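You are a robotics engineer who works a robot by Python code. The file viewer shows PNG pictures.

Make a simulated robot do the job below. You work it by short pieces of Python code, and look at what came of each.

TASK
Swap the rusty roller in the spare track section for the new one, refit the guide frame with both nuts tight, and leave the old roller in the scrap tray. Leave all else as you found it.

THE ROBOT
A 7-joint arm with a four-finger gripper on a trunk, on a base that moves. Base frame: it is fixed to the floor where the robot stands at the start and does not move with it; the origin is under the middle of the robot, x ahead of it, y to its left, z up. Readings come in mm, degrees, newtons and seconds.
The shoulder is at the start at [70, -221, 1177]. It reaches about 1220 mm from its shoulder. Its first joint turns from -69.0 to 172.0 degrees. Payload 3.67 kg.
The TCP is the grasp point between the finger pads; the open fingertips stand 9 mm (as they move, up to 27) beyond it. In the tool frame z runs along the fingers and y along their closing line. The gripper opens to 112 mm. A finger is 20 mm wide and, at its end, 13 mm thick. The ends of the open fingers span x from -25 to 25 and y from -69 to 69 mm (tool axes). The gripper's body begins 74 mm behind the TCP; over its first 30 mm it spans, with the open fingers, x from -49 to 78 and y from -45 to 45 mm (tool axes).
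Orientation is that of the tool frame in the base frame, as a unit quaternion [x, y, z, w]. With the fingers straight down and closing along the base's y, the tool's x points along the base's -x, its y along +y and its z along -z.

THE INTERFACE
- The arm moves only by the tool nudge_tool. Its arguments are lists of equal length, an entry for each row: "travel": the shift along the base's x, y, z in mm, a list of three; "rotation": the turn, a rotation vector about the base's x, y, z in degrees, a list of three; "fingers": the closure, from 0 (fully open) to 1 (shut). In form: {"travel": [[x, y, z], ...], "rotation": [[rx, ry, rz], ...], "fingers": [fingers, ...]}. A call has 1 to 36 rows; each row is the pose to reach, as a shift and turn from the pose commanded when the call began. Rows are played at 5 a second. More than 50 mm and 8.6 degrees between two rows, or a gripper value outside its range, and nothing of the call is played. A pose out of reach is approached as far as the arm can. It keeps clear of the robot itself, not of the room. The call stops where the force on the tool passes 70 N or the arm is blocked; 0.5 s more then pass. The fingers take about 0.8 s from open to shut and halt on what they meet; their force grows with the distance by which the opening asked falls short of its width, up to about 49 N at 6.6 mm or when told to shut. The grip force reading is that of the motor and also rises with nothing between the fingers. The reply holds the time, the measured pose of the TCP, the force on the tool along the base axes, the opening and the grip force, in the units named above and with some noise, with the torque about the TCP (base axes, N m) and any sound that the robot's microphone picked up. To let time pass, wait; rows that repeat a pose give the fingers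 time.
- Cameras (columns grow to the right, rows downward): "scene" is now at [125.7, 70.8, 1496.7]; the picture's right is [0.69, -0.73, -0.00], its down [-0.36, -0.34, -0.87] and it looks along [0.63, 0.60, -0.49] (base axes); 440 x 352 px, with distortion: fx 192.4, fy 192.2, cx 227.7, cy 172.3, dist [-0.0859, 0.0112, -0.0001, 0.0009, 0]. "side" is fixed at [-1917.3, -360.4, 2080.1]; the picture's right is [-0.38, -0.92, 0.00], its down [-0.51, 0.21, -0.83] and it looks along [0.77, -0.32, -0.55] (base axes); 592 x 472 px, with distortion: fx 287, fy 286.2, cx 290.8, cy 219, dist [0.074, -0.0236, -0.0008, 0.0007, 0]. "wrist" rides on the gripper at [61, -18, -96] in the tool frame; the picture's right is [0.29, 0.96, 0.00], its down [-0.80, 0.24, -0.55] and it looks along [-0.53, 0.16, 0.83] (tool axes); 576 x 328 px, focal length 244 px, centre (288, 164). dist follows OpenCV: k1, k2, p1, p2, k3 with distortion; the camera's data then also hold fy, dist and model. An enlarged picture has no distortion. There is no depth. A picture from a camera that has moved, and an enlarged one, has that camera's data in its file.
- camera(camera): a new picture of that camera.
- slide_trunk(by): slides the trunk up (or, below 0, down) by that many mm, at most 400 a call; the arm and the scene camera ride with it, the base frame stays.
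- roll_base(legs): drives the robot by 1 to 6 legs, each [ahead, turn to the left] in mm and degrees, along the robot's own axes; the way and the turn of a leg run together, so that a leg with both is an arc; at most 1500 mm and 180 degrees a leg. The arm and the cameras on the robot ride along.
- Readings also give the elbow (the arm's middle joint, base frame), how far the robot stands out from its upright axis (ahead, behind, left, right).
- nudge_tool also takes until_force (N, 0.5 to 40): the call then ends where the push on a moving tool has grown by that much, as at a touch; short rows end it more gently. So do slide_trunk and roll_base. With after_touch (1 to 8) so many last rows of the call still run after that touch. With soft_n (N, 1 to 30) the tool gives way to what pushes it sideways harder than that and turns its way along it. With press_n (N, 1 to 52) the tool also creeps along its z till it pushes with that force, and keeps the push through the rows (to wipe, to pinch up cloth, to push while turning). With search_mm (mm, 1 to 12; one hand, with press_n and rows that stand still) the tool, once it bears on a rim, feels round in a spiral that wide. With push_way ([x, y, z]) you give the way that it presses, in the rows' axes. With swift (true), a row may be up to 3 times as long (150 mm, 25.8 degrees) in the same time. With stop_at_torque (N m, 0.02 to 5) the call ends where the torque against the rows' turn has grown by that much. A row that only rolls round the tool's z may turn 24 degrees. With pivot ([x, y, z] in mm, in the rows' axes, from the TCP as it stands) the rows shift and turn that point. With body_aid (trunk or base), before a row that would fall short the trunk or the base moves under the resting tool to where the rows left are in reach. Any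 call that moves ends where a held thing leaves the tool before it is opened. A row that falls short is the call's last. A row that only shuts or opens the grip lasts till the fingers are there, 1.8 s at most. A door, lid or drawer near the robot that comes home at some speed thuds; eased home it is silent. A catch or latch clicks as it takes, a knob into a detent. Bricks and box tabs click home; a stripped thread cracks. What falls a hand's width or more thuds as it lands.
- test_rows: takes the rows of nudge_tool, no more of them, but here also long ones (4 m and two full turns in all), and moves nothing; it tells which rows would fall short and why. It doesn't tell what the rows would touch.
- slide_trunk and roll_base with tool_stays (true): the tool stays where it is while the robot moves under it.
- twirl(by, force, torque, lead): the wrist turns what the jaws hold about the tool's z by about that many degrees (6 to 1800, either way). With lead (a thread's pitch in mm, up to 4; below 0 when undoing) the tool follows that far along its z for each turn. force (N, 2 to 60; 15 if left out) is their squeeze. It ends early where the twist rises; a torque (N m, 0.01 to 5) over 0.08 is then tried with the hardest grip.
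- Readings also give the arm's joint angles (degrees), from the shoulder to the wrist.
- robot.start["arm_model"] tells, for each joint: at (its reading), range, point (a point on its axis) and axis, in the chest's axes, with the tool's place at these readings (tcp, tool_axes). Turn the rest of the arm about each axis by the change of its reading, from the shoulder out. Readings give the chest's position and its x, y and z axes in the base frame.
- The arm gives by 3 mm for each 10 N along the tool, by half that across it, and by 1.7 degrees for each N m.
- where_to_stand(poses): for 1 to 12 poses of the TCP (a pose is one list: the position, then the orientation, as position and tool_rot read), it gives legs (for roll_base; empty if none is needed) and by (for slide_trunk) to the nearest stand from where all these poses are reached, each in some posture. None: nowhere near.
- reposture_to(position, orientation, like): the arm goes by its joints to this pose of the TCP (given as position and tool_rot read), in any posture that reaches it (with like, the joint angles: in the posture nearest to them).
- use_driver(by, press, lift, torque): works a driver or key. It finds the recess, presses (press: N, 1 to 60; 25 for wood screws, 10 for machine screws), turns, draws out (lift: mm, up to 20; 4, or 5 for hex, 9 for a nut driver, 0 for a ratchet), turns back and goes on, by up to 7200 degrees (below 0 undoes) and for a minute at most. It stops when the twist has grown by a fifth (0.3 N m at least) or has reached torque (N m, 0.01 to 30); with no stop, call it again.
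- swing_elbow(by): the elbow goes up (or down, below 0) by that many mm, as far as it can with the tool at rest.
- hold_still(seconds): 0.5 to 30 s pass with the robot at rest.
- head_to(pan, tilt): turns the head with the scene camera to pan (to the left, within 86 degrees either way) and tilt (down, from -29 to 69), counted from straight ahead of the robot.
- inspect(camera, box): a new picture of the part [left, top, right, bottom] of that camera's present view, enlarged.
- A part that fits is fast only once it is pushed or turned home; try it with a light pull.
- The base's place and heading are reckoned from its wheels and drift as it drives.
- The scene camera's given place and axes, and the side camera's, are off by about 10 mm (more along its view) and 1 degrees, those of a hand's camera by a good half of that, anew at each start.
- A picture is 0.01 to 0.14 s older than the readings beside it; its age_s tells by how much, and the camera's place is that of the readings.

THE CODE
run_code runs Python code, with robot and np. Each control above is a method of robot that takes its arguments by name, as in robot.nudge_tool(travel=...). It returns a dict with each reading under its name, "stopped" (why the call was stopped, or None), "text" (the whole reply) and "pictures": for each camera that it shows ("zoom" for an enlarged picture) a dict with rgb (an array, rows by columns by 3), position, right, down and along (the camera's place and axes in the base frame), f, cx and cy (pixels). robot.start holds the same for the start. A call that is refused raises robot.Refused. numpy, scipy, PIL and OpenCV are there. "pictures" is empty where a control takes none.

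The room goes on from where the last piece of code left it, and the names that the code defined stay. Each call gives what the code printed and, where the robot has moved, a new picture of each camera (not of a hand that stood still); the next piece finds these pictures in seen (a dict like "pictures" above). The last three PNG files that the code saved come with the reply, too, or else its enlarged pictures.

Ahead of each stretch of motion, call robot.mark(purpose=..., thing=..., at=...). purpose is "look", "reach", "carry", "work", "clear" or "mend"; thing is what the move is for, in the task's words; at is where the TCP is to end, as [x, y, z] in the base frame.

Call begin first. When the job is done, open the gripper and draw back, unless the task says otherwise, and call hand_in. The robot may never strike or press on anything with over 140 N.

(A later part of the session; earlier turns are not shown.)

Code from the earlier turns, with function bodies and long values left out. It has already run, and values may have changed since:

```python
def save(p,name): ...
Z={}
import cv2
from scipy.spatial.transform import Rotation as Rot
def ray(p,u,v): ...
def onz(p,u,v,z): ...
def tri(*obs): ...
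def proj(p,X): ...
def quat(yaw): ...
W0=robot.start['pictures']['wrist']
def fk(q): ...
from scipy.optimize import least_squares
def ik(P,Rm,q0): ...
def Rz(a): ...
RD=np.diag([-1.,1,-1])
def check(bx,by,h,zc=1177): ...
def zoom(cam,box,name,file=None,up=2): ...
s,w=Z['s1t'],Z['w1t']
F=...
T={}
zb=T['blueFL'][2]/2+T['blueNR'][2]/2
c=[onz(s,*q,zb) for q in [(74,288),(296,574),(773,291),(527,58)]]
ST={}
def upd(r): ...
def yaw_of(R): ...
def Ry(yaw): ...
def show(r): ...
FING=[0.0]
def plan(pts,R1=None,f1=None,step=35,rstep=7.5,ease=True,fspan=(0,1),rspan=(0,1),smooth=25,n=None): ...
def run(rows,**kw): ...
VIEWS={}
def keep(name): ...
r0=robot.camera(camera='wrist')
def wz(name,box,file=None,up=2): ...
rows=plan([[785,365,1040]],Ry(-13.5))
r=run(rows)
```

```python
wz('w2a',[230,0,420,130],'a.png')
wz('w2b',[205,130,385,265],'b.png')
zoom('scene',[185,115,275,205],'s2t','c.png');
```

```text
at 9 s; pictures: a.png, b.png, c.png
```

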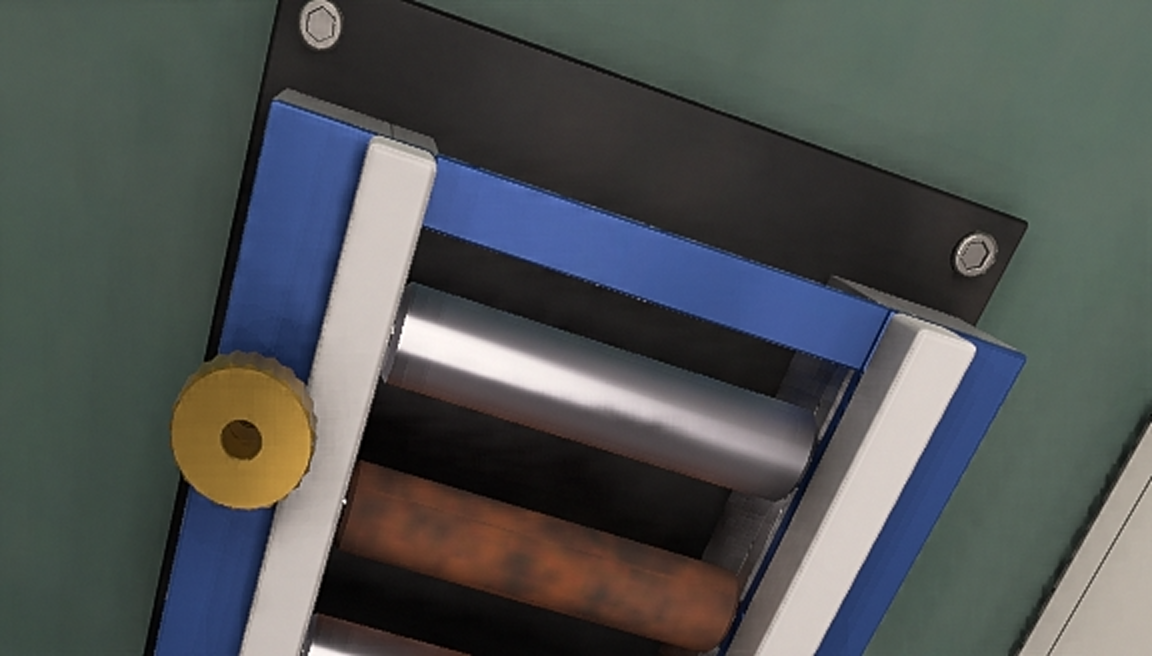

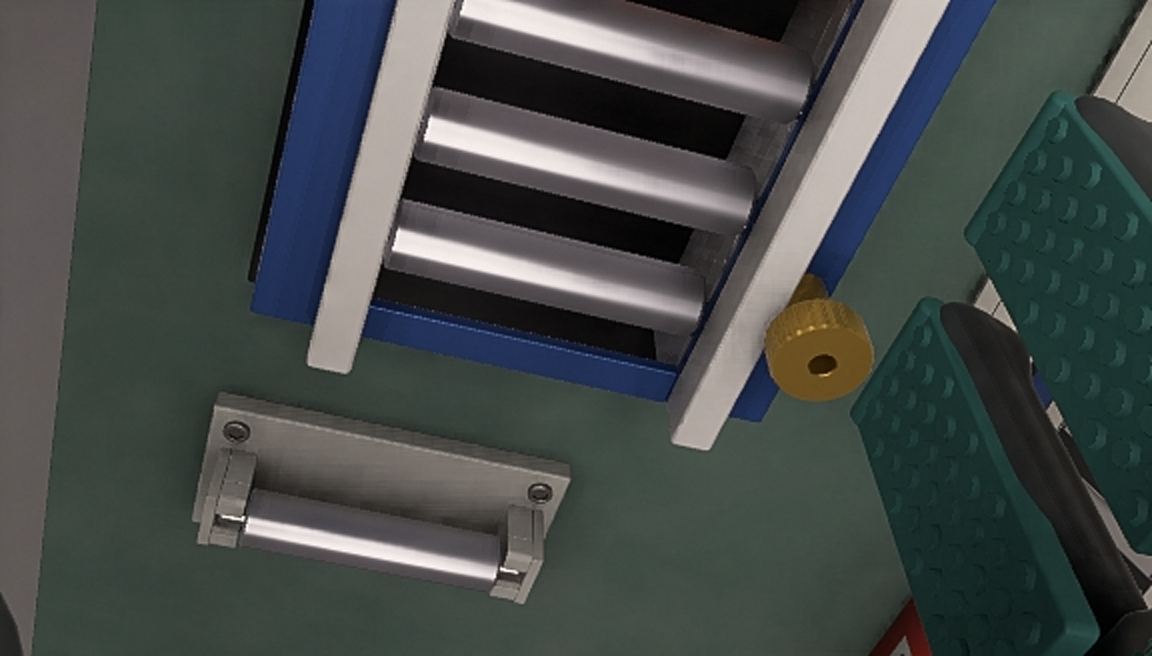

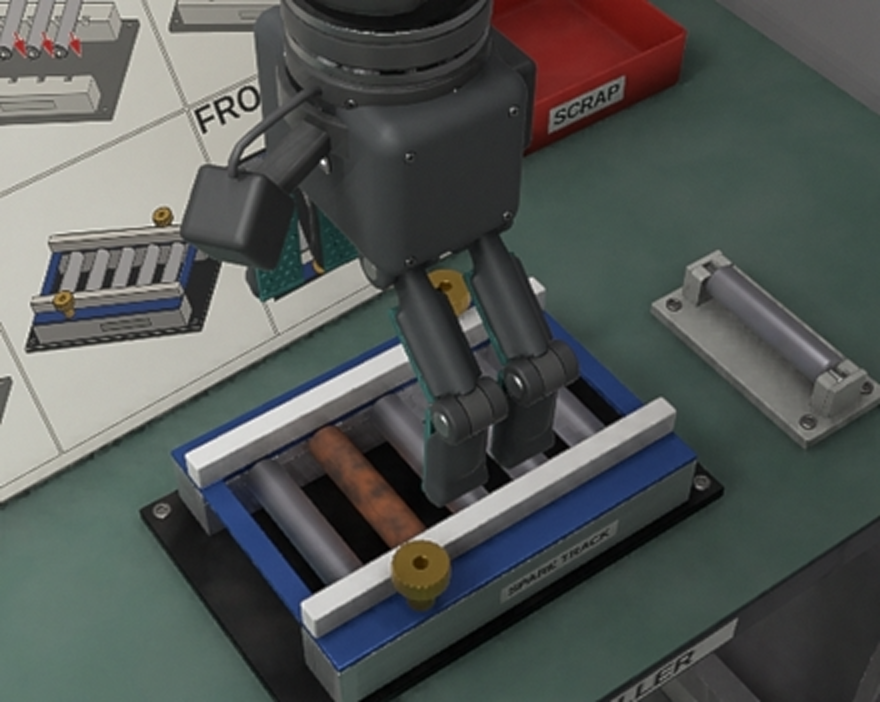

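```python
OBS=[]  # (picture name, point name, u, v)
def add(n,**k):
    for a,b in k.items(): OBS.append((n,a,*b))
add('s1t',nutF=(437,66),nutN=(404,434),scFL=(59,365),scNL=(262,638),scNR=(778,327),plFL=(32,365),bFL=(74,288),bNR=(773,291),bNL=(296,574),bFR=(527,58),
    rN_Ri=(727,214),rN_Ro=(745,233),rF_Lo=(93,291),rF_Li=(108,310),rN_Li=(246,488),rN_Lo=(263,510),rF_Ro=(554,54),rF_Ri=(571,70))
add('w1t',nutF=(482,591),scFL=(1031,389),plFL=(1063,405),bFL=(995,444),bNR=(68,121),rN_Ri=(106,248),rN_Ro=(75,203),rF_Lo=(976,405),rF_Li=(966,366))
add('w2a',nutN=(241,439),scFL=(975,255),scNL=(320,24),plFL=(1028,223),bFL=(1026,356),bNL=(273,100),rN_Lo=(371,141),rN_Li=(436,159),rF_Li=(921,327),rF_Lo=(977,346))
add('w2b',nutF=(822,364),bNR=(251,312),bFR=(762,421),rN_Ro=(306,366),rN_Ri=(350,374),rF_Ri=(670,443),rF_Ro=(711,450),hNL=(236,431),hFL=(540,493))
add('w1n',hNL=(181,136))
add('s1n',hNL=(576,646),hFL=(417,506),hNR=(646,605),nutF=(147,485))
FOBS=[('w1f',(1,'o',1),492,69),('w1f',(1,'i',1),420,175),('w1f',(-1,'i',1),390,226),('w1f',(-1,'o',1),334,310),
      ('w1g',(1,'o',-1),612,82),('w1g',(1,'i',-1),610,228),('w1g',(-1,'i',-1),604,290),('w1g',(-1,'o',-1),603,403)]
PAR=dict(cx=(857,50),cy=(398,50),th=(-13.5,5),zb=(890,50),L=(108,20),W=(77,20),rL=(108,20),ri=(45,10),ro=(55,10),rh=(16,10),nu=(65,20),nv=(65,20),nh=(32,10),
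   su=(120,20),sv=(75,20),sh=(-35,20),pu=(130,20),pv=(85,20),ph=(-38,20),hx=(1050,50),hy=(340,50),hth=(-13,10),hz=(850,50),hu=(17,10),hv=(55,10),
   fxo=(24.5,1),fxi=(5.5,1),fy=(56.3,.7),fz=(9,1))
for c,(a,b) in dict(w=(6,.6),s=(10,1)).items():
    for i in range(3): PAR[f'{c}t{i}']=(0,a);PAR[f'{c}r{i}']=(0,b)
EXTRA={}
def model(P):
    M={}
    def Wd(u,v,h): return Rz(P['th'])@np.array([u,v,h])+[P['cx'],P['cy'],P['zb']]
    for a,sv in (('N',-1),('F',1)):
        M['nut'+a]=Wd(sv*P['nu'],sv*P['nv'],P['nh'])
        for b,su in (('L',-1),('R',1)):
            M['b'+a+b]=Wd(su*P['L'],sv*P['W'],0);M['sc'+a+b]=Wd(su*P['su'],sv*P['sv'],P['sh']);M['pl'+a+b]=Wd(su*P['pu'],sv*P['pv'],P['ph'])
            M[f'r{a}_{b}i']=Wd(su*P['rL'],sv*P['ri'],P['rh']);M[f'r{a}_{b}o']=Wd(su*P['rL'],sv*P['ro'],P['rh'])
            M['h'+a+b]=Rz(P['hth'])@np.array([su*P['hu'],sv*P['hv'],0])+[P['hx'],P['hy'],P['hz']]
    for k,f in EXTRA.items(): M[k]=f(P,Wd)
    return M
def corr(p,P=None,kind=None,view=None):
    P=P or FIT
    kind=kind or ('w' if 'tp' in p else 's')
    B=np.array([p['right'],p['down'],p['along']],float).T
    U,_,Vt=np.linalg.svd(B);B=U@Vt
    t=np.array([P[f'{kind}t{i}'] for i in range(3)]);rr=np.array([P[f'{kind}r{i}'] for i in range(3)])
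    if view and f'{view}_t0' in P:
        t=t+[P[f'{view}_t{i}'] for i in range(3)];rr=rr+[P[f'{view}_r{i}'] for i in range(3)]
    q=dict(p);q['position']=np.array(p['position'])+B@t;B=B@Rot.from_rotvec(rr,degrees=True).as_matrix()
    q['right'],q['down'],q['along']=B.T;return q
import re
def vname(n): return re.match(r'[ws]\d+',n).group(0)
def fit(verbose=True):
    global FIT
    for n,*_ in OBS:
        v=vname(n)
        for i in range(3):
            PAR.setdefault(f'{v}_t{i}',(0,.5));PAR.setdefault(f'{v}_r{i}',(0,.1))
    keys=list(PAR);x0=np.array([PAR[k][0] for k in keys],float);sg=np.array([PAR[k][1] for k in keys],float)
    def f(x,det=False):
        P=dict(zip(keys,x));M=model(P);C={n:corr(Z[n],P,n[0],vname(n)) for n in set(o[0] for o in OBS)}
        res=[(proj(C[n],M[a])-[u,v])/2. for n,a,u,v in OBS]
        for n,(sx,io,sy),u,v in FOBS:
            X=Z[n]['tp']+Z[n]['tR'].apply([sx*P['fx'+io],sy*P['fy'],P['fz']])
            res.append((proj(corr(Z[n],P,'w'),X)-[u,v])/8.)
        if det: return res
        return np.r_[np.ravel(res),(x-x0)/sg]
    s=least_squares(f,x0,x_scale=sg);FIT=dict(zip(keys,s.x));sd=np.sqrt(np.diag(np.linalg.inv(s.jac.T@s.jac)))
    if verbose:
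        print(', '.join(f'{k}={FIT[k]:.2f}±{e:.1f}' for k,e in zip(keys,sd) if '_' not in k))
        res=f(s.x,True);print('rms',np.sqrt(np.mean(np.square(res))))
        for o,e in zip(OBS+FOBS,res):
            if np.linalg.norm(e)>1.6: print(o,e)
    return model(FIT)
M=fit();print(M['nutN'],M['nutF'])
```

```text
cx=844.70±2.2, cy=399.13±0.8, th=-13.05±0.3, zb=891.04±4.1, L=103.45±1.3, W=74.41±0.9, rL=103.61±1.3, ri=45.45±0.6, ro=56.62±0.7, rh=15.65±0.5, nu=54.01±0.7, nv=65.89±0.8, nh=29.36±0.6, su=115.93±1.4, sv=70.88±0.9, sh=-33.65±0.9, pu=124.26±1.5, pv=80.03±1.5, ph=-37.39±2.4, hx=1044.00±4.7, hy=332.19±1.9, hth=-13.20±0.6, hz=857.08±4.6, hu=21.41±0.7, hv=52.94±0.8, fxo=24.59±0.6, fxi=5.11±0.5, fy=55.79±0.6, fz=8.90±1.0, wt0=6.76±0.7, wr0=0.16±0.2, wt1=-3.14±0.8, wr1=-0.03±0.2, wt2=-4.54±1.7, wr2=-0.34±0.2, st0=0.47±3.5, sr0=-0.48±0.3, st1=7.66±3.2, sr1=-0.67±0.3, st2=13.90±5.2, sr2=-0.51±0.3
rms 0.4114943185967413
[777.22 347.13 920.4 ] [912.19 451.13 920.4 ]
at 9 s; pictures: none, as the robot has not moved
```

```python
robot.mark(purpose='reach',thing='near nut',at=[777.2,347.1,968])
r=run(plan([[777.2,347.1,968]],Ry(-13),f1=0.6,step=22));keep('v3')
wz('w3a',[200,0,440,160],'a.png')
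wz('w3b',[180,130,420,290],'b.png')
zoom('scene',[185,135,265,215],'s3t','c.png');
```

```text
t 10.2 pos [778.7, 346.9, 967.0] yaw -13.3 zaxis [-0.001, -0.006, -1.0] F [1.0, 0.5, -0.2] T [-0.01, -0.03, -0.02] gap 44.3 gf 0.1 
  q [137.7, 16.3, 41.6, 130.6, 117.0, 42.5, -41.3] elbow [947.1, 57.6, 1533.6] stopped None
  > joints allow a turn about the tool's z of: [250.0, -140.0]
at 10 s; pictures: scene, wrist, side, a.png, b.png, c.png
```

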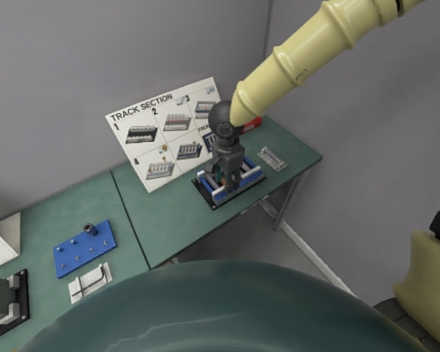

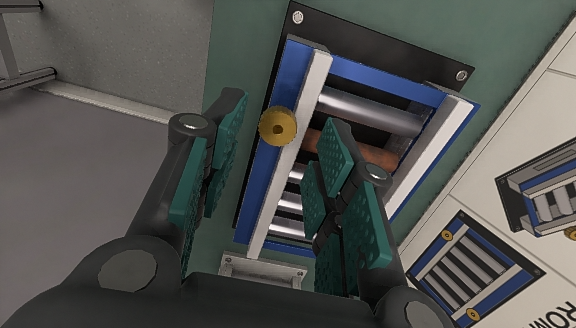

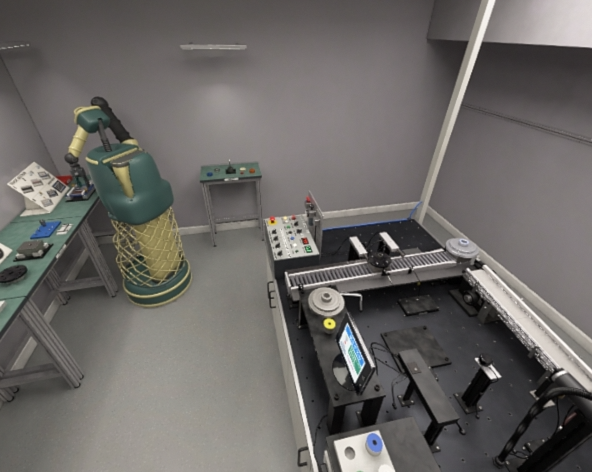

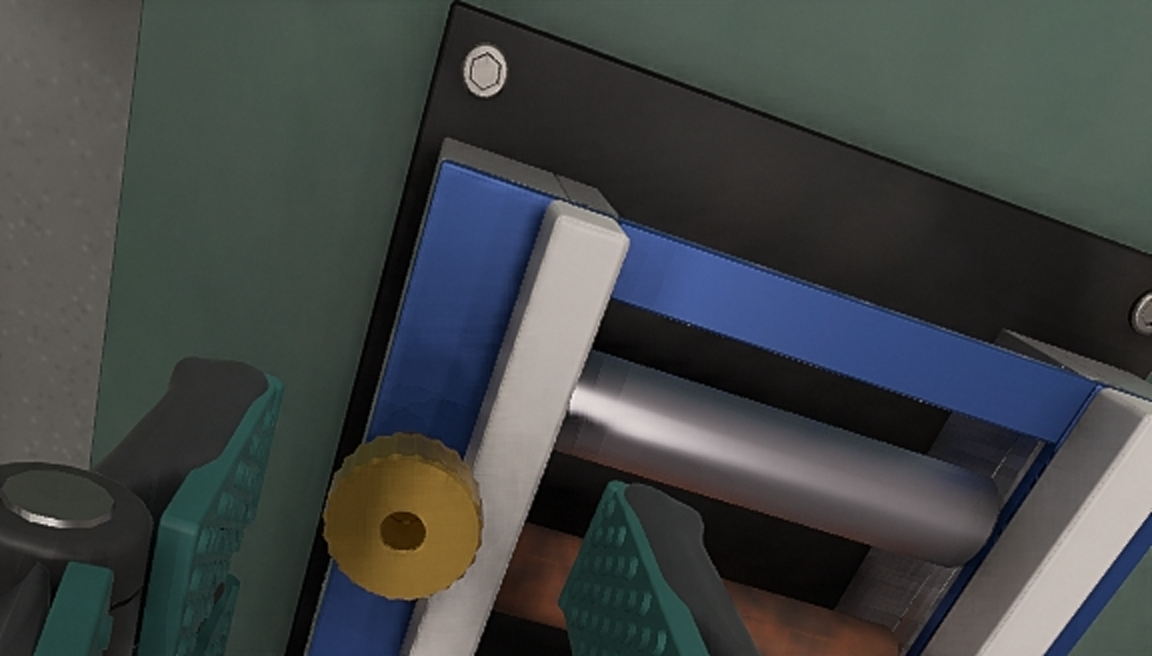

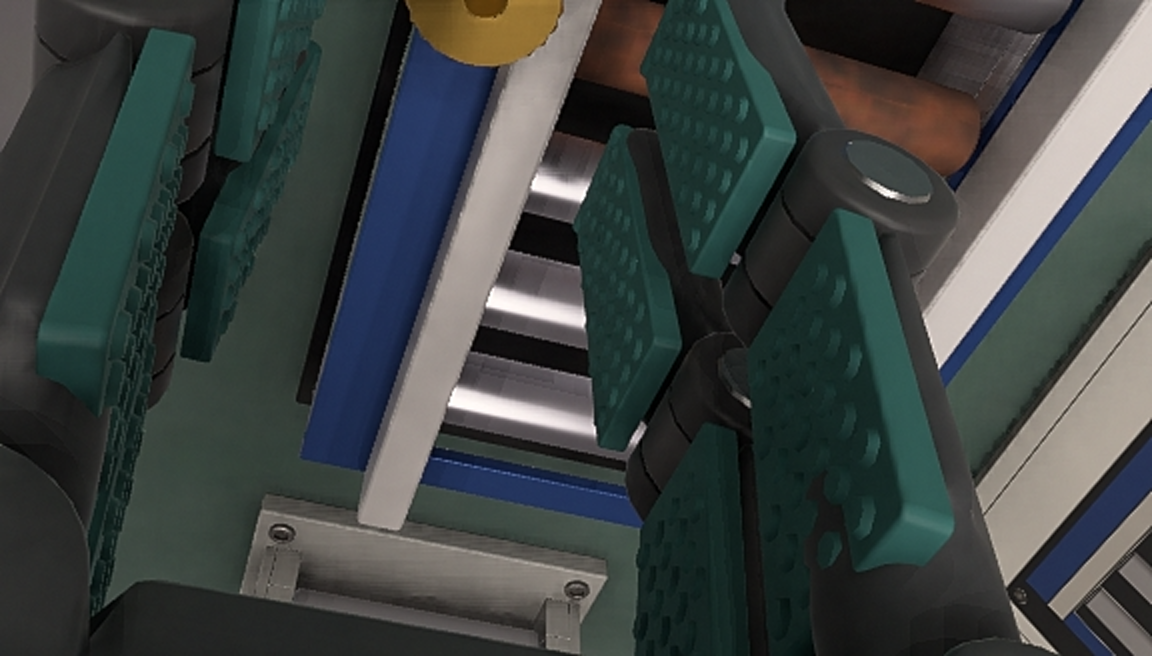

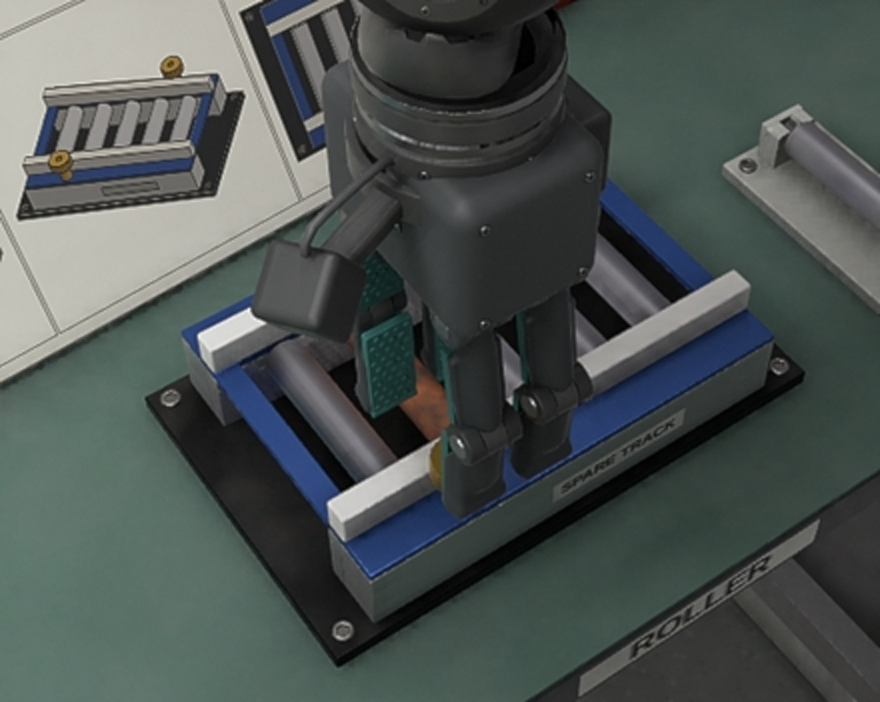

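```python
add('w3a',nutN=(403,531),scNL=(485,70),plNL=(455,4),bNL=(443,162),rN_Lo=(556,214),rN_Li=(630,235))
add('w3b',bNR=(301,457),rN_Ro=(358,524),rN_Ri=(402,530),hNL=(282,533),hFL=(577,591))
M=fit();print(M['nutN'],M['nutF'])
def tool_pt(n,u,v,axis,val):
    p=corr(Z[n],kind='w');o,d=ray(p,u,v);Ri=Z[n]['tR'].inv();o=Ri.apply(o-Z[n]['tp']);d=Ri.apply(d)
    return o+d*(val-o[axis])/d[axis]
print(tool_pt('w3a',611,483,1,22.2),tool_pt('w3a',559,601,1,22.2),tool_pt('w3b',616,128,1,22.2),tool_pt('w3b',574,225,1,22.2))
print(tool_pt('w3a',611,483,0,24.6),tool_pt('w3a',284,383,0,24.6),tool_pt('w3b',321,47,0,-5.1),tool_pt('w3b',616,128,0,-5.1))
c=corr(Z['w3a'],view='w3');zt=M['nutN'][2]
print('nut dia',np.linalg.norm(onz(c,324,522,zt)-onz(c,482,535,zt)),np.linalg.norm(onz(c,405,459,zt)-onz(c,400,600,zt)),'hole',np.linalg.norm(onz(c,380,531,zt)-onz(c,427,531,zt)))
e=onz(c,405,459,zt)
for h in (8,10,12,14): print(h,proj(c,e-[0,0,h]))
```

```text
cx=847.11±1.4, cy=398.68±0.7, th=-12.89±0.3, zb=887.95±2.6, L=104.81±0.7, W=75.35±0.5, rL=105.01±0.7, ri=45.95±0.3, ro=57.34±0.4, rh=15.94±0.4, nu=54.71±0.4, nv=66.67±0.5, nh=29.71±0.5, su=117.46±0.8, sv=71.74±0.5, sh=-34.16±0.8, pu=125.68±0.9, pv=80.02±0.7, ph=-36.19±1.2, hx=1049.32±3.0, hy=331.12±1.6, hth=-13.07±0.5, hz=853.63±3.0, hu=21.65±0.7, hv=53.56±0.5, fxo=24.65±0.6, fxi=5.12±0.5, fy=55.90±0.6, fz=8.92±1.0, wt0=6.97±0.6, wr0=0.16±0.1, wt1=-3.20±0.7, wr1=-0.09±0.2, wt2=-4.86±1.6, wr2=-0.52±0.2, st0=2.31±3.4, sr0=-0.48±0.2, st1=8.38±3.0, sr1=-0.66±0.3, st2=8.14±3.4, sr2=-0.64±0.3
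rms 0.4475539598362659
('w2a', 'rN_Li', 436, 159) [-0.34  1.75]
[778.91 345.88 917.67] [915.31 451.47 917.67]
[23.33 22.2  29.21] [ 3.64 22.2  29.92] [-7.14 22.2  29.58] [-27.06  22.2   29.85]
[24.6  21.16 25.57] [ 24.6  -23.05  25.91] [ -5.1  -23.22  26.52] [-5.1  21.21 26.09]
nut dia 25.673836287994945 25.103325774509134 hole 7.637253095028843
8 [407.23 440.77]
10 [407.76 436.45]
12 [408.28 432.21]
14 [408.79 428.05]
at 10 s; pictures: none, as the robot has not moved
```

```python
FOBS2=[('w3a',(1,'o',1),44.3,611,483),('w3a',(1,'i',1),44.3,559,601),('w3b',(-1,'i',1),44.3,616,128),('w3b',(-1,'o',1),44.3,574,225),('w3a',(1,'o',-1),44.3,284,383),('w3b',(-1,'i',-1),44.3,321,47)]
PAR['fz2']=(26,1)
def fit(verbose=True):
    global FIT
    for n,*_ in OBS:
        v=vname(n)
        for i in range(3):
            PAR.setdefault(f'{v}_t{i}',(0,.5));PAR.setdefault(f'{v}_r{i}',(0,.1))
    keys=list(PAR);x0=np.array([PAR[k][0] for k in keys],float);sg=np.array([PAR[k][1] for k in keys],float)
    def f(x,det=False):
        P=dict(zip(keys,x));M=model(P);C={n:corr(Z[n],P,n[0],vname(n)) for n in set(o[0] for o in OBS)}
        res=[(proj(C[n],M[a])-[u,v])/2. for n,a,u,v in OBS]
        for n,(sx,io,sy),u,v in FOBS:
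            X=Z[n]['tp']+Z[n]['tR'].apply([sx*P['fx'+io],sy*P['fy'],P['fz']])
            res.append((proj(corr(Z[n],P,'w'),X)-[u,v])/8.)
        for n,(sx,io,sy),g,u,v in FOBS2:
            X=Z[n]['tp']+Z[n]['tR'].apply([sx*P['fx'+io],sy*(P['fy']-56+g/2),P['fz2']])
            res.append((proj(corr(Z[n],P,'w'),X)-[u,v])/5.)
        if det: return res
        return np.r_[np.ravel(res),(x-x0)/sg]
    s=least_squares(f,x0,x_scale=sg);FIT=dict(zip(keys,s.x));sd=np.sqrt(np.diag(np.linalg.inv(s.jac.T@s.jac)))
    if verbose:
        print(', '.join(f'{k}={FIT[k]:.2f}±{e:.1f}' for k,e in zip(keys,sd) if '_' not in k))
        res=f(s.x,True);print('rms',np.sqrt(np.mean(np.square(res))))
        for o,e in zip(OBS+FOBS+FOBS2,res):
            if np.linalg.norm(e)>1.6: print(o,e)
    return model(FIT)
M=fit();print(M['nutN'],M['nutF'])
tgt=M['nutN']+[0,0,18.5]
robot.mark(purpose='reach',thing='near nut',at=tgt.tolist())
r=run(plan([tgt],Ry(-13),f1=0.66,step=10),until_force=8);keep('v4')
wz('w4a',[200,0,440,160],'a.png')
wz('w4b',[200,90,380,230],'b.png')
zoom('scene',[195,155,255,210],'s4t','c.png');
```

```text
cx=846.90±1.4, cy=399.18±0.6, th=-12.86±0.3, zb=888.71±2.5, L=104.79±0.7, W=75.31±0.5, rL=104.99±0.7, ri=45.93±0.3, ro=57.32±0.4, rh=15.93±0.4, nu=54.71±0.4, nv=66.65±0.5, nh=29.69±0.5, su=117.41±0.8, sv=71.71±0.5, sh=-34.16±0.8, pu=125.62±0.9, pv=79.98±0.7, ph=-36.20±1.2, hx=1049.11±2.9, hy=331.74±1.5, hth=-13.03±0.5, hz=854.41±2.9, hu=21.63±0.7, hv=53.54±0.5, fxo=24.58±0.4, fxi=5.20±0.4, fy=56.02±0.4, fz=8.71±0.8, wt0=7.54±0.5, wr0=0.12±0.1, wt1=-3.00±0.6, wr1=-0.09±0.2, wt2=-5.43±1.4, wr2=-0.55±0.2, st0=1.81±3.3, sr0=-0.47±0.2, st1=7.88±2.9, sr1=-0.66±0.3, st2=7.94±3.3, sr2=-0.66±0.2, fz2=26.23±0.8
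rms 0.4593437756744406
('w2a', 'rN_Li', 436, 159) [-0.36  1.74]
[778.72 346.38 918.39] [915.07 451.98 918.39]
t 12.0 pos [776.5, 347.2, 937.2] yaw -12.6 zaxis [0.004, -0.002, -1.0] F [-0.2, 0.2, 0.3] T [-0.01, -0.02, 0.03] gap 38.2 gf 0.1 
  q [136.1, 13.8, 39.3, 130.7, 113.3, 38.8, -38.9] elbow [942.7, 82.9, 1527.3] stopped None
  > joints allow a turn about the tool's z of: [250.0, -140.0]
at 12 s; pictures: scene, wrist, side, a.png, b.png, c.png
```

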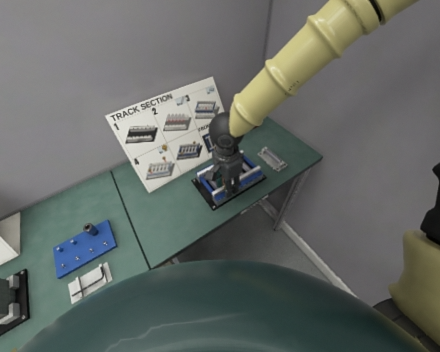

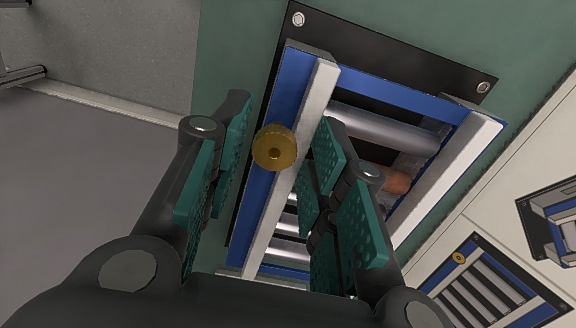

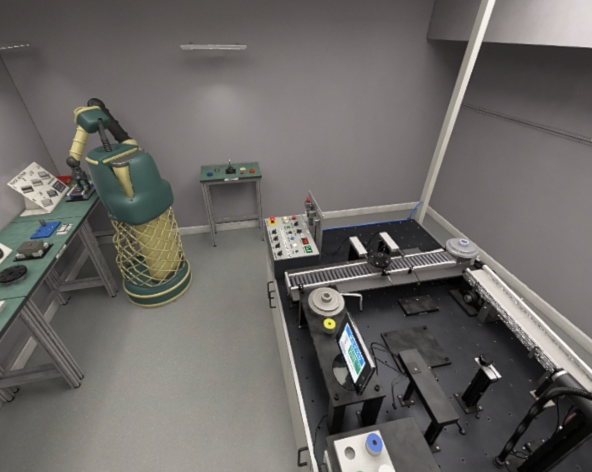

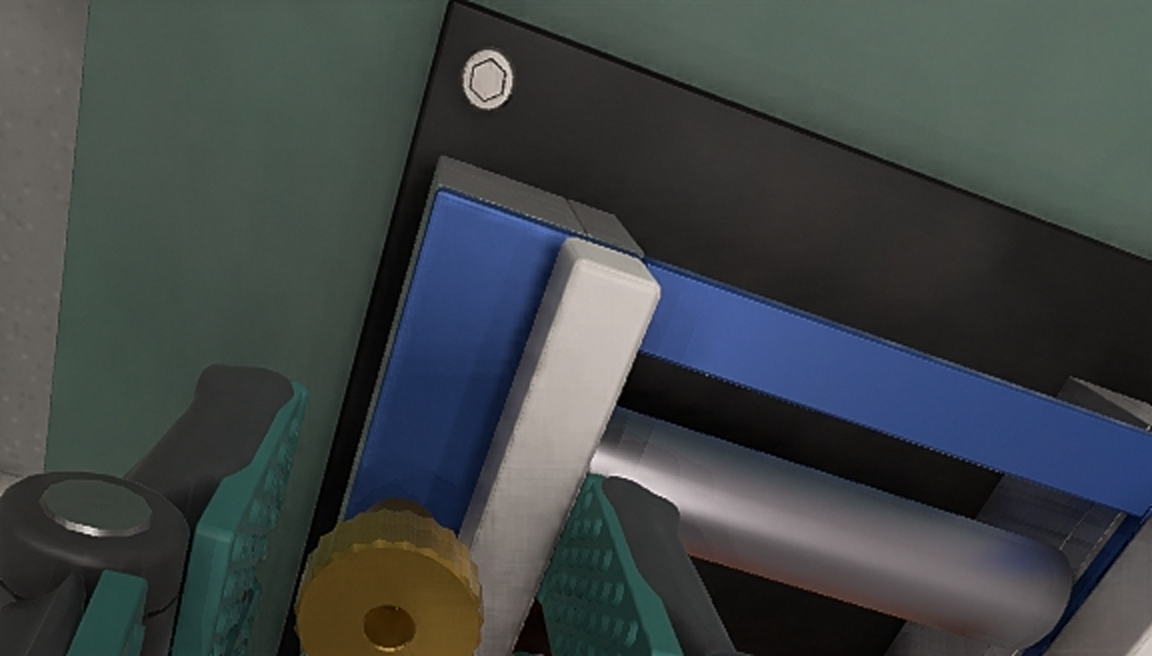

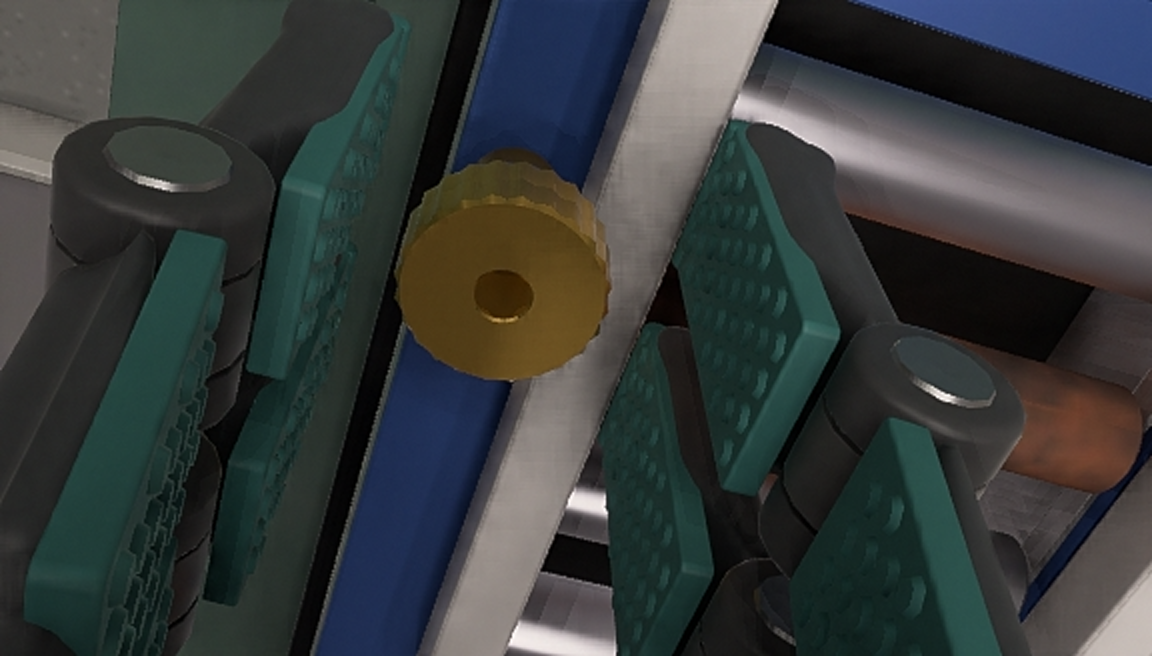

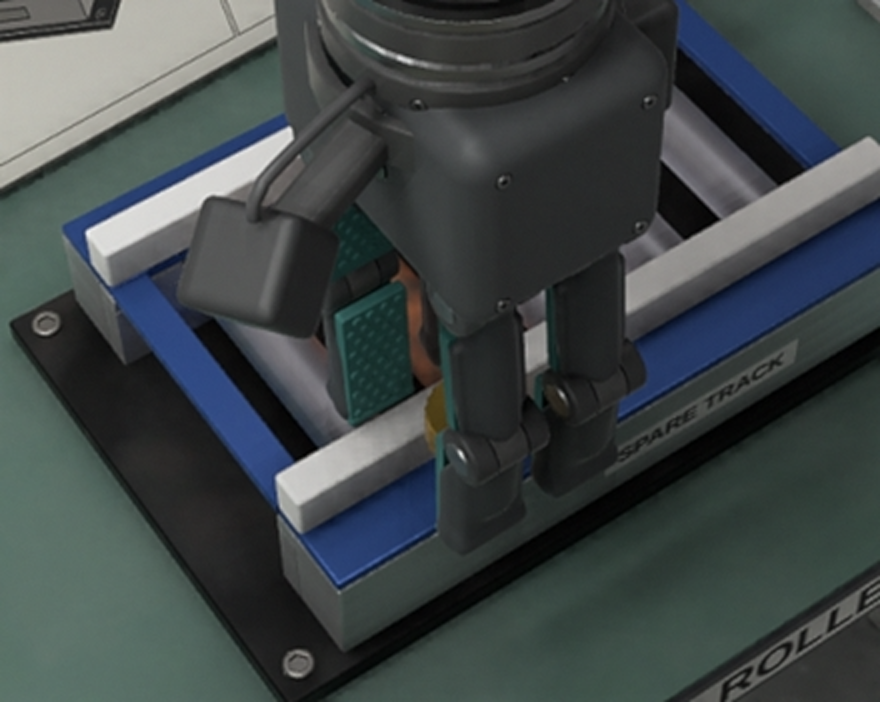

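```python
add('w4a',nutN=(389,628),scNL=(487,79),plNL=(451,2),bNL=(440,190),rN_Lo=(578,260),rN_Li=(661,289))
add('w4b',nutN=(503,296))
M=fit();print(M['nutN'],M['nutF'])
for z in (16,18,20): print(tool_pt('w4b',503,296,2,z), np.linalg.norm(tool_pt('w4b',395,290,2,z)-tool_pt('w4b',610,300,2,z)))
print(ST['R'].inv().apply(M['nutN']-ST['p']))
print(tool_pt('w4b',735,121,0,24.6),tool_pt('w4b',411,23,0,24.6))
```

```text
cx=846.31±1.2, cy=398.86±0.6, th=-12.80±0.3, zb=890.78±2.1, L=104.35±0.6, W=74.92±0.4, rL=104.45±0.6, ri=45.71±0.3, ro=56.98±0.3, rh=15.94±0.4, nu=54.49±0.3, nv=66.30±0.4, nh=29.57±0.5, su=116.84±0.7, sv=71.40±0.4, sh=-34.07±0.7, pu=124.88±0.7, pv=79.76±0.5, ph=-36.42±1.1, hx=1047.68±2.6, hy=331.94±1.4, hth=-12.98±0.5, hz=856.81±2.5, hu=21.52±0.7, hv=53.28±0.5, fxo=24.71±0.4, fxi=5.24±0.4, fy=56.17±0.4, fz=8.61±0.8, wt0=7.56±0.5, wr0=0.06±0.1, wt1=-3.14±0.6, wr1=-0.08±0.2, wt2=-6.13±1.4, wr2=-0.61±0.2, st0=1.69±3.3, sr0=-0.47±0.2, st1=7.01±2.9, sr1=-0.66±0.3, st2=9.44±2.9, sr2=-0.72±0.2, fz2=26.31±0.8
rms 0.4750780497472832
('w2a', 'rN_Li', 436, 159) [-0.55  1.96]
[778.49 346.28 920.35] [914.13 451.45 920.35]
[-2.71 -0.73 16.  ] 25.620447449610108
[-3.9  -0.51 18.  ] 26.058453663032466
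[-5.09 -0.29 20.  ] 26.496459876454825
[-2.07 -0.44 16.86]
[24.6  18.56 20.43] [ 24.6  -18.76  20.52]
at 12 s; pictures: none, as the robot has not moved
```

```python
def camB(p):
    B=np.array([p['right'],p['down'],p['along']],float).T;U,_,Vt=np.linalg.svd(B);return U@Vt
R0=Rot.from_quat(robot.start['tool_rot'])
print(R0.inv().apply(W0['position']-np.array(robot.start['position'])), R0.inv().as_matrix()@camB(W0))
for n in ['w1t','w1f','w1g','w2a','w2b','w3a','w3b','w4a','w4b']:
    p=Z[n];print(n,p['position'],p['tR'].inv().apply(p['position']-p['tp']),Rot.from_matrix((p['tR'].inv().as_matrix()@camB(p))@(R0.inv().as_matrix()@camB(W0)).T).as_rotvec(degrees=True))
print(ST['r']['pictures'].keys())
for k,p in VIEWS.items(): print(k,p['position'],p['tR'].inv().apply(p['position']-p['tp']))
print(seen['wrist']['position'])
```

```text
[ 60.34 -18.28 -97.4 ] [[ 0.29 -0.8  -0.53]
 [ 0.96  0.24  0.16]
 [-0.   -0.56  0.83]]
w1t [ 706.8  403.8 1205.6] [ 61.18 -18.7  -97.38] [ 0.11  0.02 -0.12]
w1f [ 706.8  403.8 1205.6] [ 61.18 -18.7  -97.38] [ 0.11  0.02 -0.12]
w1g [ 706.8  403.8 1205.6] [ 61.18 -18.7  -97.38] [ 0.11  0.02 -0.12]
w2a [ 719.   362.4 1136.7] [ 62.88 -17.52 -97.36] [ 0.09  0.22 -0.14]
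w2b [ 719.   362.4 1136.7] [ 62.88 -17.52 -97.36] [ 0.09  0.22 -0.14]
w3a [ 715.1  342.5 1063.9] [ 60.81 -19.52 -96.83] [ 0.19  0.17 -0.29]
w3b [ 715.1  342.5 1063.9] [ 60.81 -19.52 -96.83] [ 0.19  0.17 -0.29]
w4a [ 714.3  341.7 1034.6] [ 59.08 -19.12 -97.62] [ 0.06  0.08 -0.15]
w4b [ 714.3  341.7 1034.6] [ 59.08 -19.12 -97.62] [ 0.06  0.08 -0.15]
dict_keys([])
v1 [ 706.8  403.8 1205.6] [ 61.18 -18.7  -97.38]
v2 [ 719.   362.4 1136.7] [ 62.88 -17.52 -97.36]
v3 [ 715.1  342.5 1063.9] [ 60.81 -19.52 -96.83]
v4 [ 714.3  341.7 1034.6] [ 59.08 -19.12 -97.62]
[ 714.3  341.7 1034.6]
at 12 s; pictures: none, as the robot has not moved
```

```python
MT=np.array([60.8,-18.5,-97.3])
MR=Rot.from_rotvec([0.09,0.1,-0.14],degrees=True).as_matrix()@R0.inv().as_matrix()@camB(W0)
def toolpose(p):
    R=Rot.from_matrix(camB(p)@MR.T);return np.array(p['position'])-R.apply(MT),R
for n in Z:
    if 'tp' in Z[n]: Z[n]['tp'],Z[n]['tR']=toolpose(Z[n])
def settle(pr=True):
    p=robot.camera(camera='wrist')['pictures']['wrist'];ST['p'],ST['R']=toolpose(p)
    if pr: print('settled',ST['p'],'yaw %.2f'%yaw_of(ST['R']),'z',np.round(ST['R'].as_matrix()[:,2],4).tolist())
    p=dict(p);p['tp'],p['tR']=ST['p'].copy(),ST['R'];return p
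def wz(name,box,file=None,up=2):
    p=zoom('wrist',box,name,file,up);p['tp'],p['tR']=toolpose(p);return p
for k,p in VIEWS.items(): print(k,toolpose(p)[0],yaw_of(toolpose(p)[1]))
settle();settle()
FOBS2+= [('w4b',(1,'o',1),38.2,735,121),('w4b',(1,'o',-1),38.2,411,23),('w4b',(1,'i',1),38.2,674,262),('w4b',(-1,'i',1),38.2,648,324),('w4b',(-1,'i',-1),38.2,356,231)]
M=fit();print(M['nutN'],M['nutF'])
print(ST['R'].inv().apply(M['nutN']-ST['p']))
for z in (16,18,20): print(tool_pt('w4b',503,296,2,z), np.linalg.norm(tool_pt('w4b',395,290,2,z)-tool_pt('w4b',610,300,2,z)))
```

```text
v1 [ 737.8   459.56 1108.46] 43.92099211741445
v2 [ 782.31  366.89 1039.34] -13.44242914844538
v3 [778.3  345.94 966.43] -13.179076674834372
v4 [778.09 346.27 937.56] -12.617582493495865
settled [778.09 346.27 937.56] yaw -12.62 z [0.0043, -0.002, -1.0]
settled [778.09 346.27 937.56] yaw -12.62 z [0.0043, -0.002, -1.0]
cx=845.99±1.2, cy=398.28±0.6, th=-12.70±0.2, zb=890.70±2.0, L=104.26±0.6, W=74.88±0.4, rL=104.35±0.6, ri=45.68±0.3, ro=56.95±0.3, rh=15.94±0.4, nu=54.42±0.3, nv=66.27±0.4, nh=29.58±0.5, su=116.78±0.7, sv=71.36±0.4, sh=-34.02±0.7, pu=124.81±0.7, pv=79.71±0.5, ph=-36.34±1.1, hx=1047.29±2.6, hy=331.76±1.3, hth=-12.92±0.5, hz=856.69±2.4, hu=21.53±0.7, hv=53.24±0.5, fxo=24.62±0.4, fxi=4.83±0.3, fy=56.31±0.3, fz=8.80±0.8, wt0=6.66±0.5, wr0=0.11±0.1, wt1=-3.35±0.5, wr1=0.01±0.2, wt2=-6.15±1.3, wr2=-0.68±0.2, st0=2.92±3.2, sr0=-0.48±0.2, st1=7.45±2.9, sr1=-0.74±0.3, st2=9.61±2.9, sr2=-0.79±0.2, fz2=26.13±0.8
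rms 0.49310430411170086
('w2a', 'rN_Li', 436, 159) [-0.5   1.98]
('w4b', (-1, 'i', -1), 38.2, 356, 231) [0.13 2.65]
[778.32 345.6  920.28] [913.65 450.96 920.28]
[-0.3  -0.59 17.28]
[-0.59 -0.99 16.  ] 25.50737355509406
[-1.77 -0.77 18.  ] 25.944998111219267
[-2.96 -0.54 20.  ] 26.382622667344485
at 12 s; pictures: none, as the robot has not moved
```

```python
robot.mark(purpose='work',thing='near nut',at=[778.2,346.0,942])
r=robot.twirl(by=-1080,force=20,torque=1.0,lead=-1.25);upd(r);show(r);settle()
wz('w5b',[200,90,380,230],'a.png')
zoom('scene',[195,155,255,210],'s5t','b.png');
```

```text
t 79.1 pos [778.2, 345.0, 940.4] yaw 107.4 zaxis [-0.004, 0.005, -1.0] F [0.8, 0.0, 0.3] T [-0.02, 0.03, 0.03] gap 35.3 gf 0.1 
  q [118.4, 29.0, 58.5, 131.1, 99.0, 61.6, -150.6] elbow [1064.7, 27.1, 1385.8] stopped None
  > mean force: [0.0, 0.05, 0.12]
  > fingers rolled: -1020.0
  > strokes: 7
settled [776.35 345.55 940.24] yaw 107.49 z [-0.0003, 0.0043, -1.0]
at 79 s; pictures: scene, wrist, side, a.png, b.png
```

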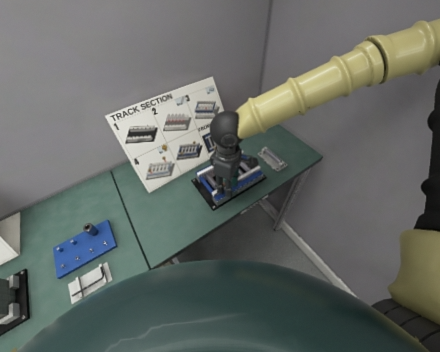

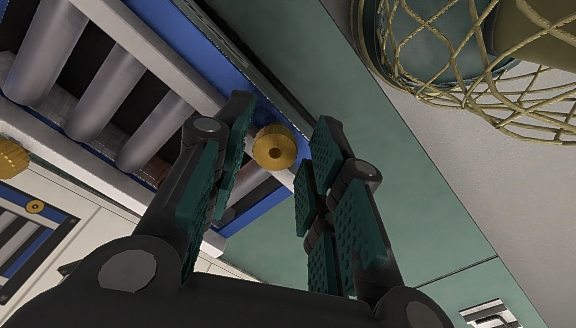

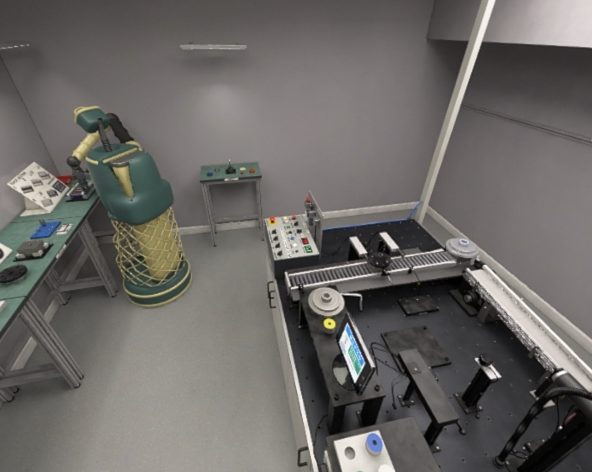

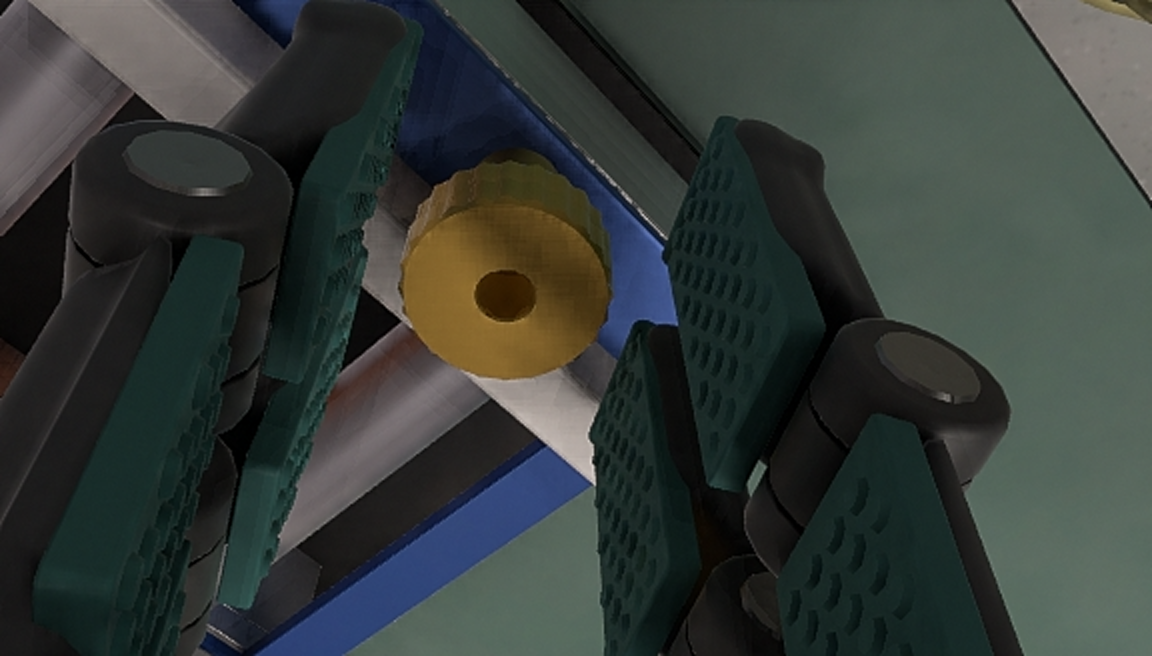

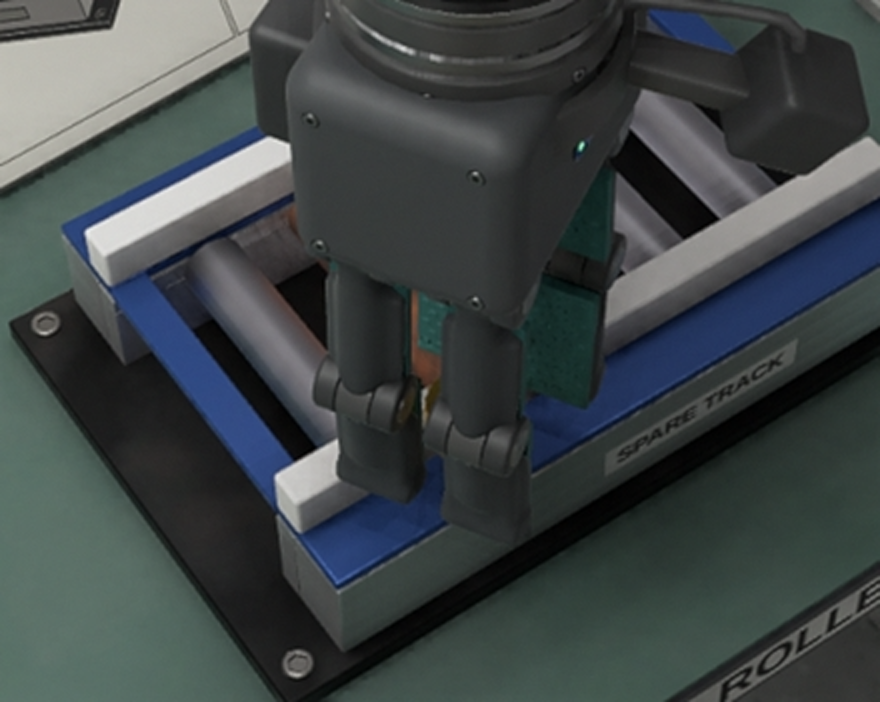

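```python
wz('w5a',[0,110,260,280],'a.png')
wz('w5c',[245,115,305,180],'b.png',up=1)
def nutfit(p,file=None):
    rgb=p['rgb'].astype(float);m=((rgb[...,0]-rgb[...,2])>35)&(rgb[...,1]>0.55*rgb[...,0])&(rgb[...,1]<0.9*rgb[...,0])
    m=m.astype(np.uint8);n,lab,st,ce=cv2.connectedComponentsWithStats(m);k=1+np.argmax(st[1:,4]);mm=(lab==k).astype(np.uint8)
    cs,_=cv2.findContours(mm,cv2.RETR_EXTERNAL,cv2.CHAIN_APPROX_NONE);c=max(cs,key=len)[:,0,:].astype(float)
    return c
for n in ('w4b','w5b'):
    c=nutfit(Z[n]);cy=296
    c=c[c[:,1]>cy+5]
    P=np.array([tool_pt(n,u,v,2,17.3) for u,v in c])
    s=least_squares(lambda x:np.hypot(P[:,0]-x[0],P[:,1]-x[1])-x[2],[0,0,13],loss='soft_l1',f_scale=.2);print(n,s.x,np.std(s.fun))
```

```text
w4b [-0.98 -0.92 12.47] 0.09825841935293371
w5b [-1.25 -0.78 12.3 ] 0.10986959766778057
at 79 s; pictures: a.png, b.png
```

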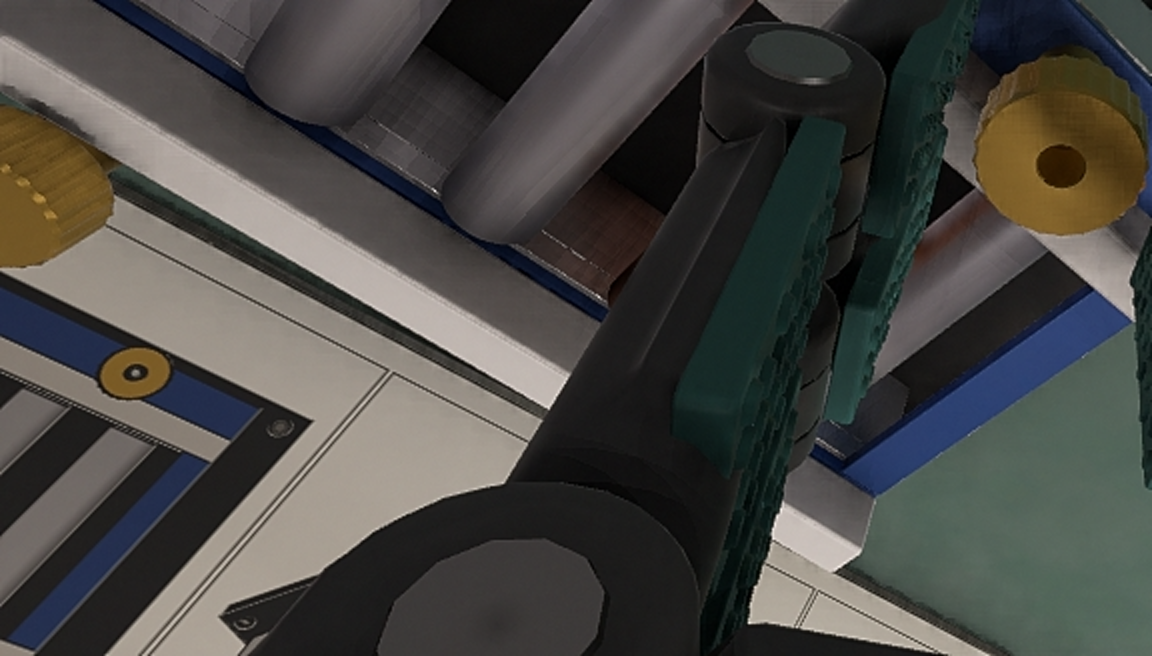

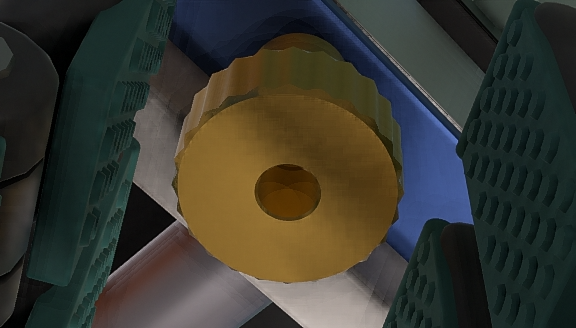

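```python
def nutm(n,z=17.3,cy=296):
    c=nutfit(Z[n]);c=c[c[:,1]>cy+5]
    P=np.array([tool_pt(n,u,v,2,z) for u,v in c])
    s=least_squares(lambda x:np.hypot(P[:,0]-x[0],P[:,1]-x[1])-x[2],[0,0,13],loss='soft_l1',f_scale=.2);print(n,s.x,np.std(s.fun));return s.x
r=robot.twirl(by=-1080,force=25,torque=1.0,lead=-1.0);upd(r);show(r);settle()
wz('w6b',[200,90,380,230],'a.png');nutm('w6b')
zoom('scene',[195,155,255,210],'s6t','b.png');
```

```text
t 142.4 pos [777.6, 345.6, 949.0] yaw 107.5 zaxis [-0.009, 0.004, -1.0] F [-0.1, 0.2, -0.9] T [0.0, 0.0, -0.03] gap 23.3 gf 49.0 
  q [118.3, 29.7, 59.6, 131.0, 99.9, 62.5, -151.3] elbow [1065.6, 18.3, 1382.4] stopped it has come off its thread and is still held
  > fingers rolled: -900.0
  > strokes: 6
  > stopped: it has come off its thread and is still held
settled [777.36 344.96 948.5 ] yaw 107.55 z [-0.0068, 0.0048, -1.0]
w6b [ 0.63 -0.54 12.58] 0.3414305686639026
at 142 s; pictures: scene, wrist, side, a.png, b.png
```

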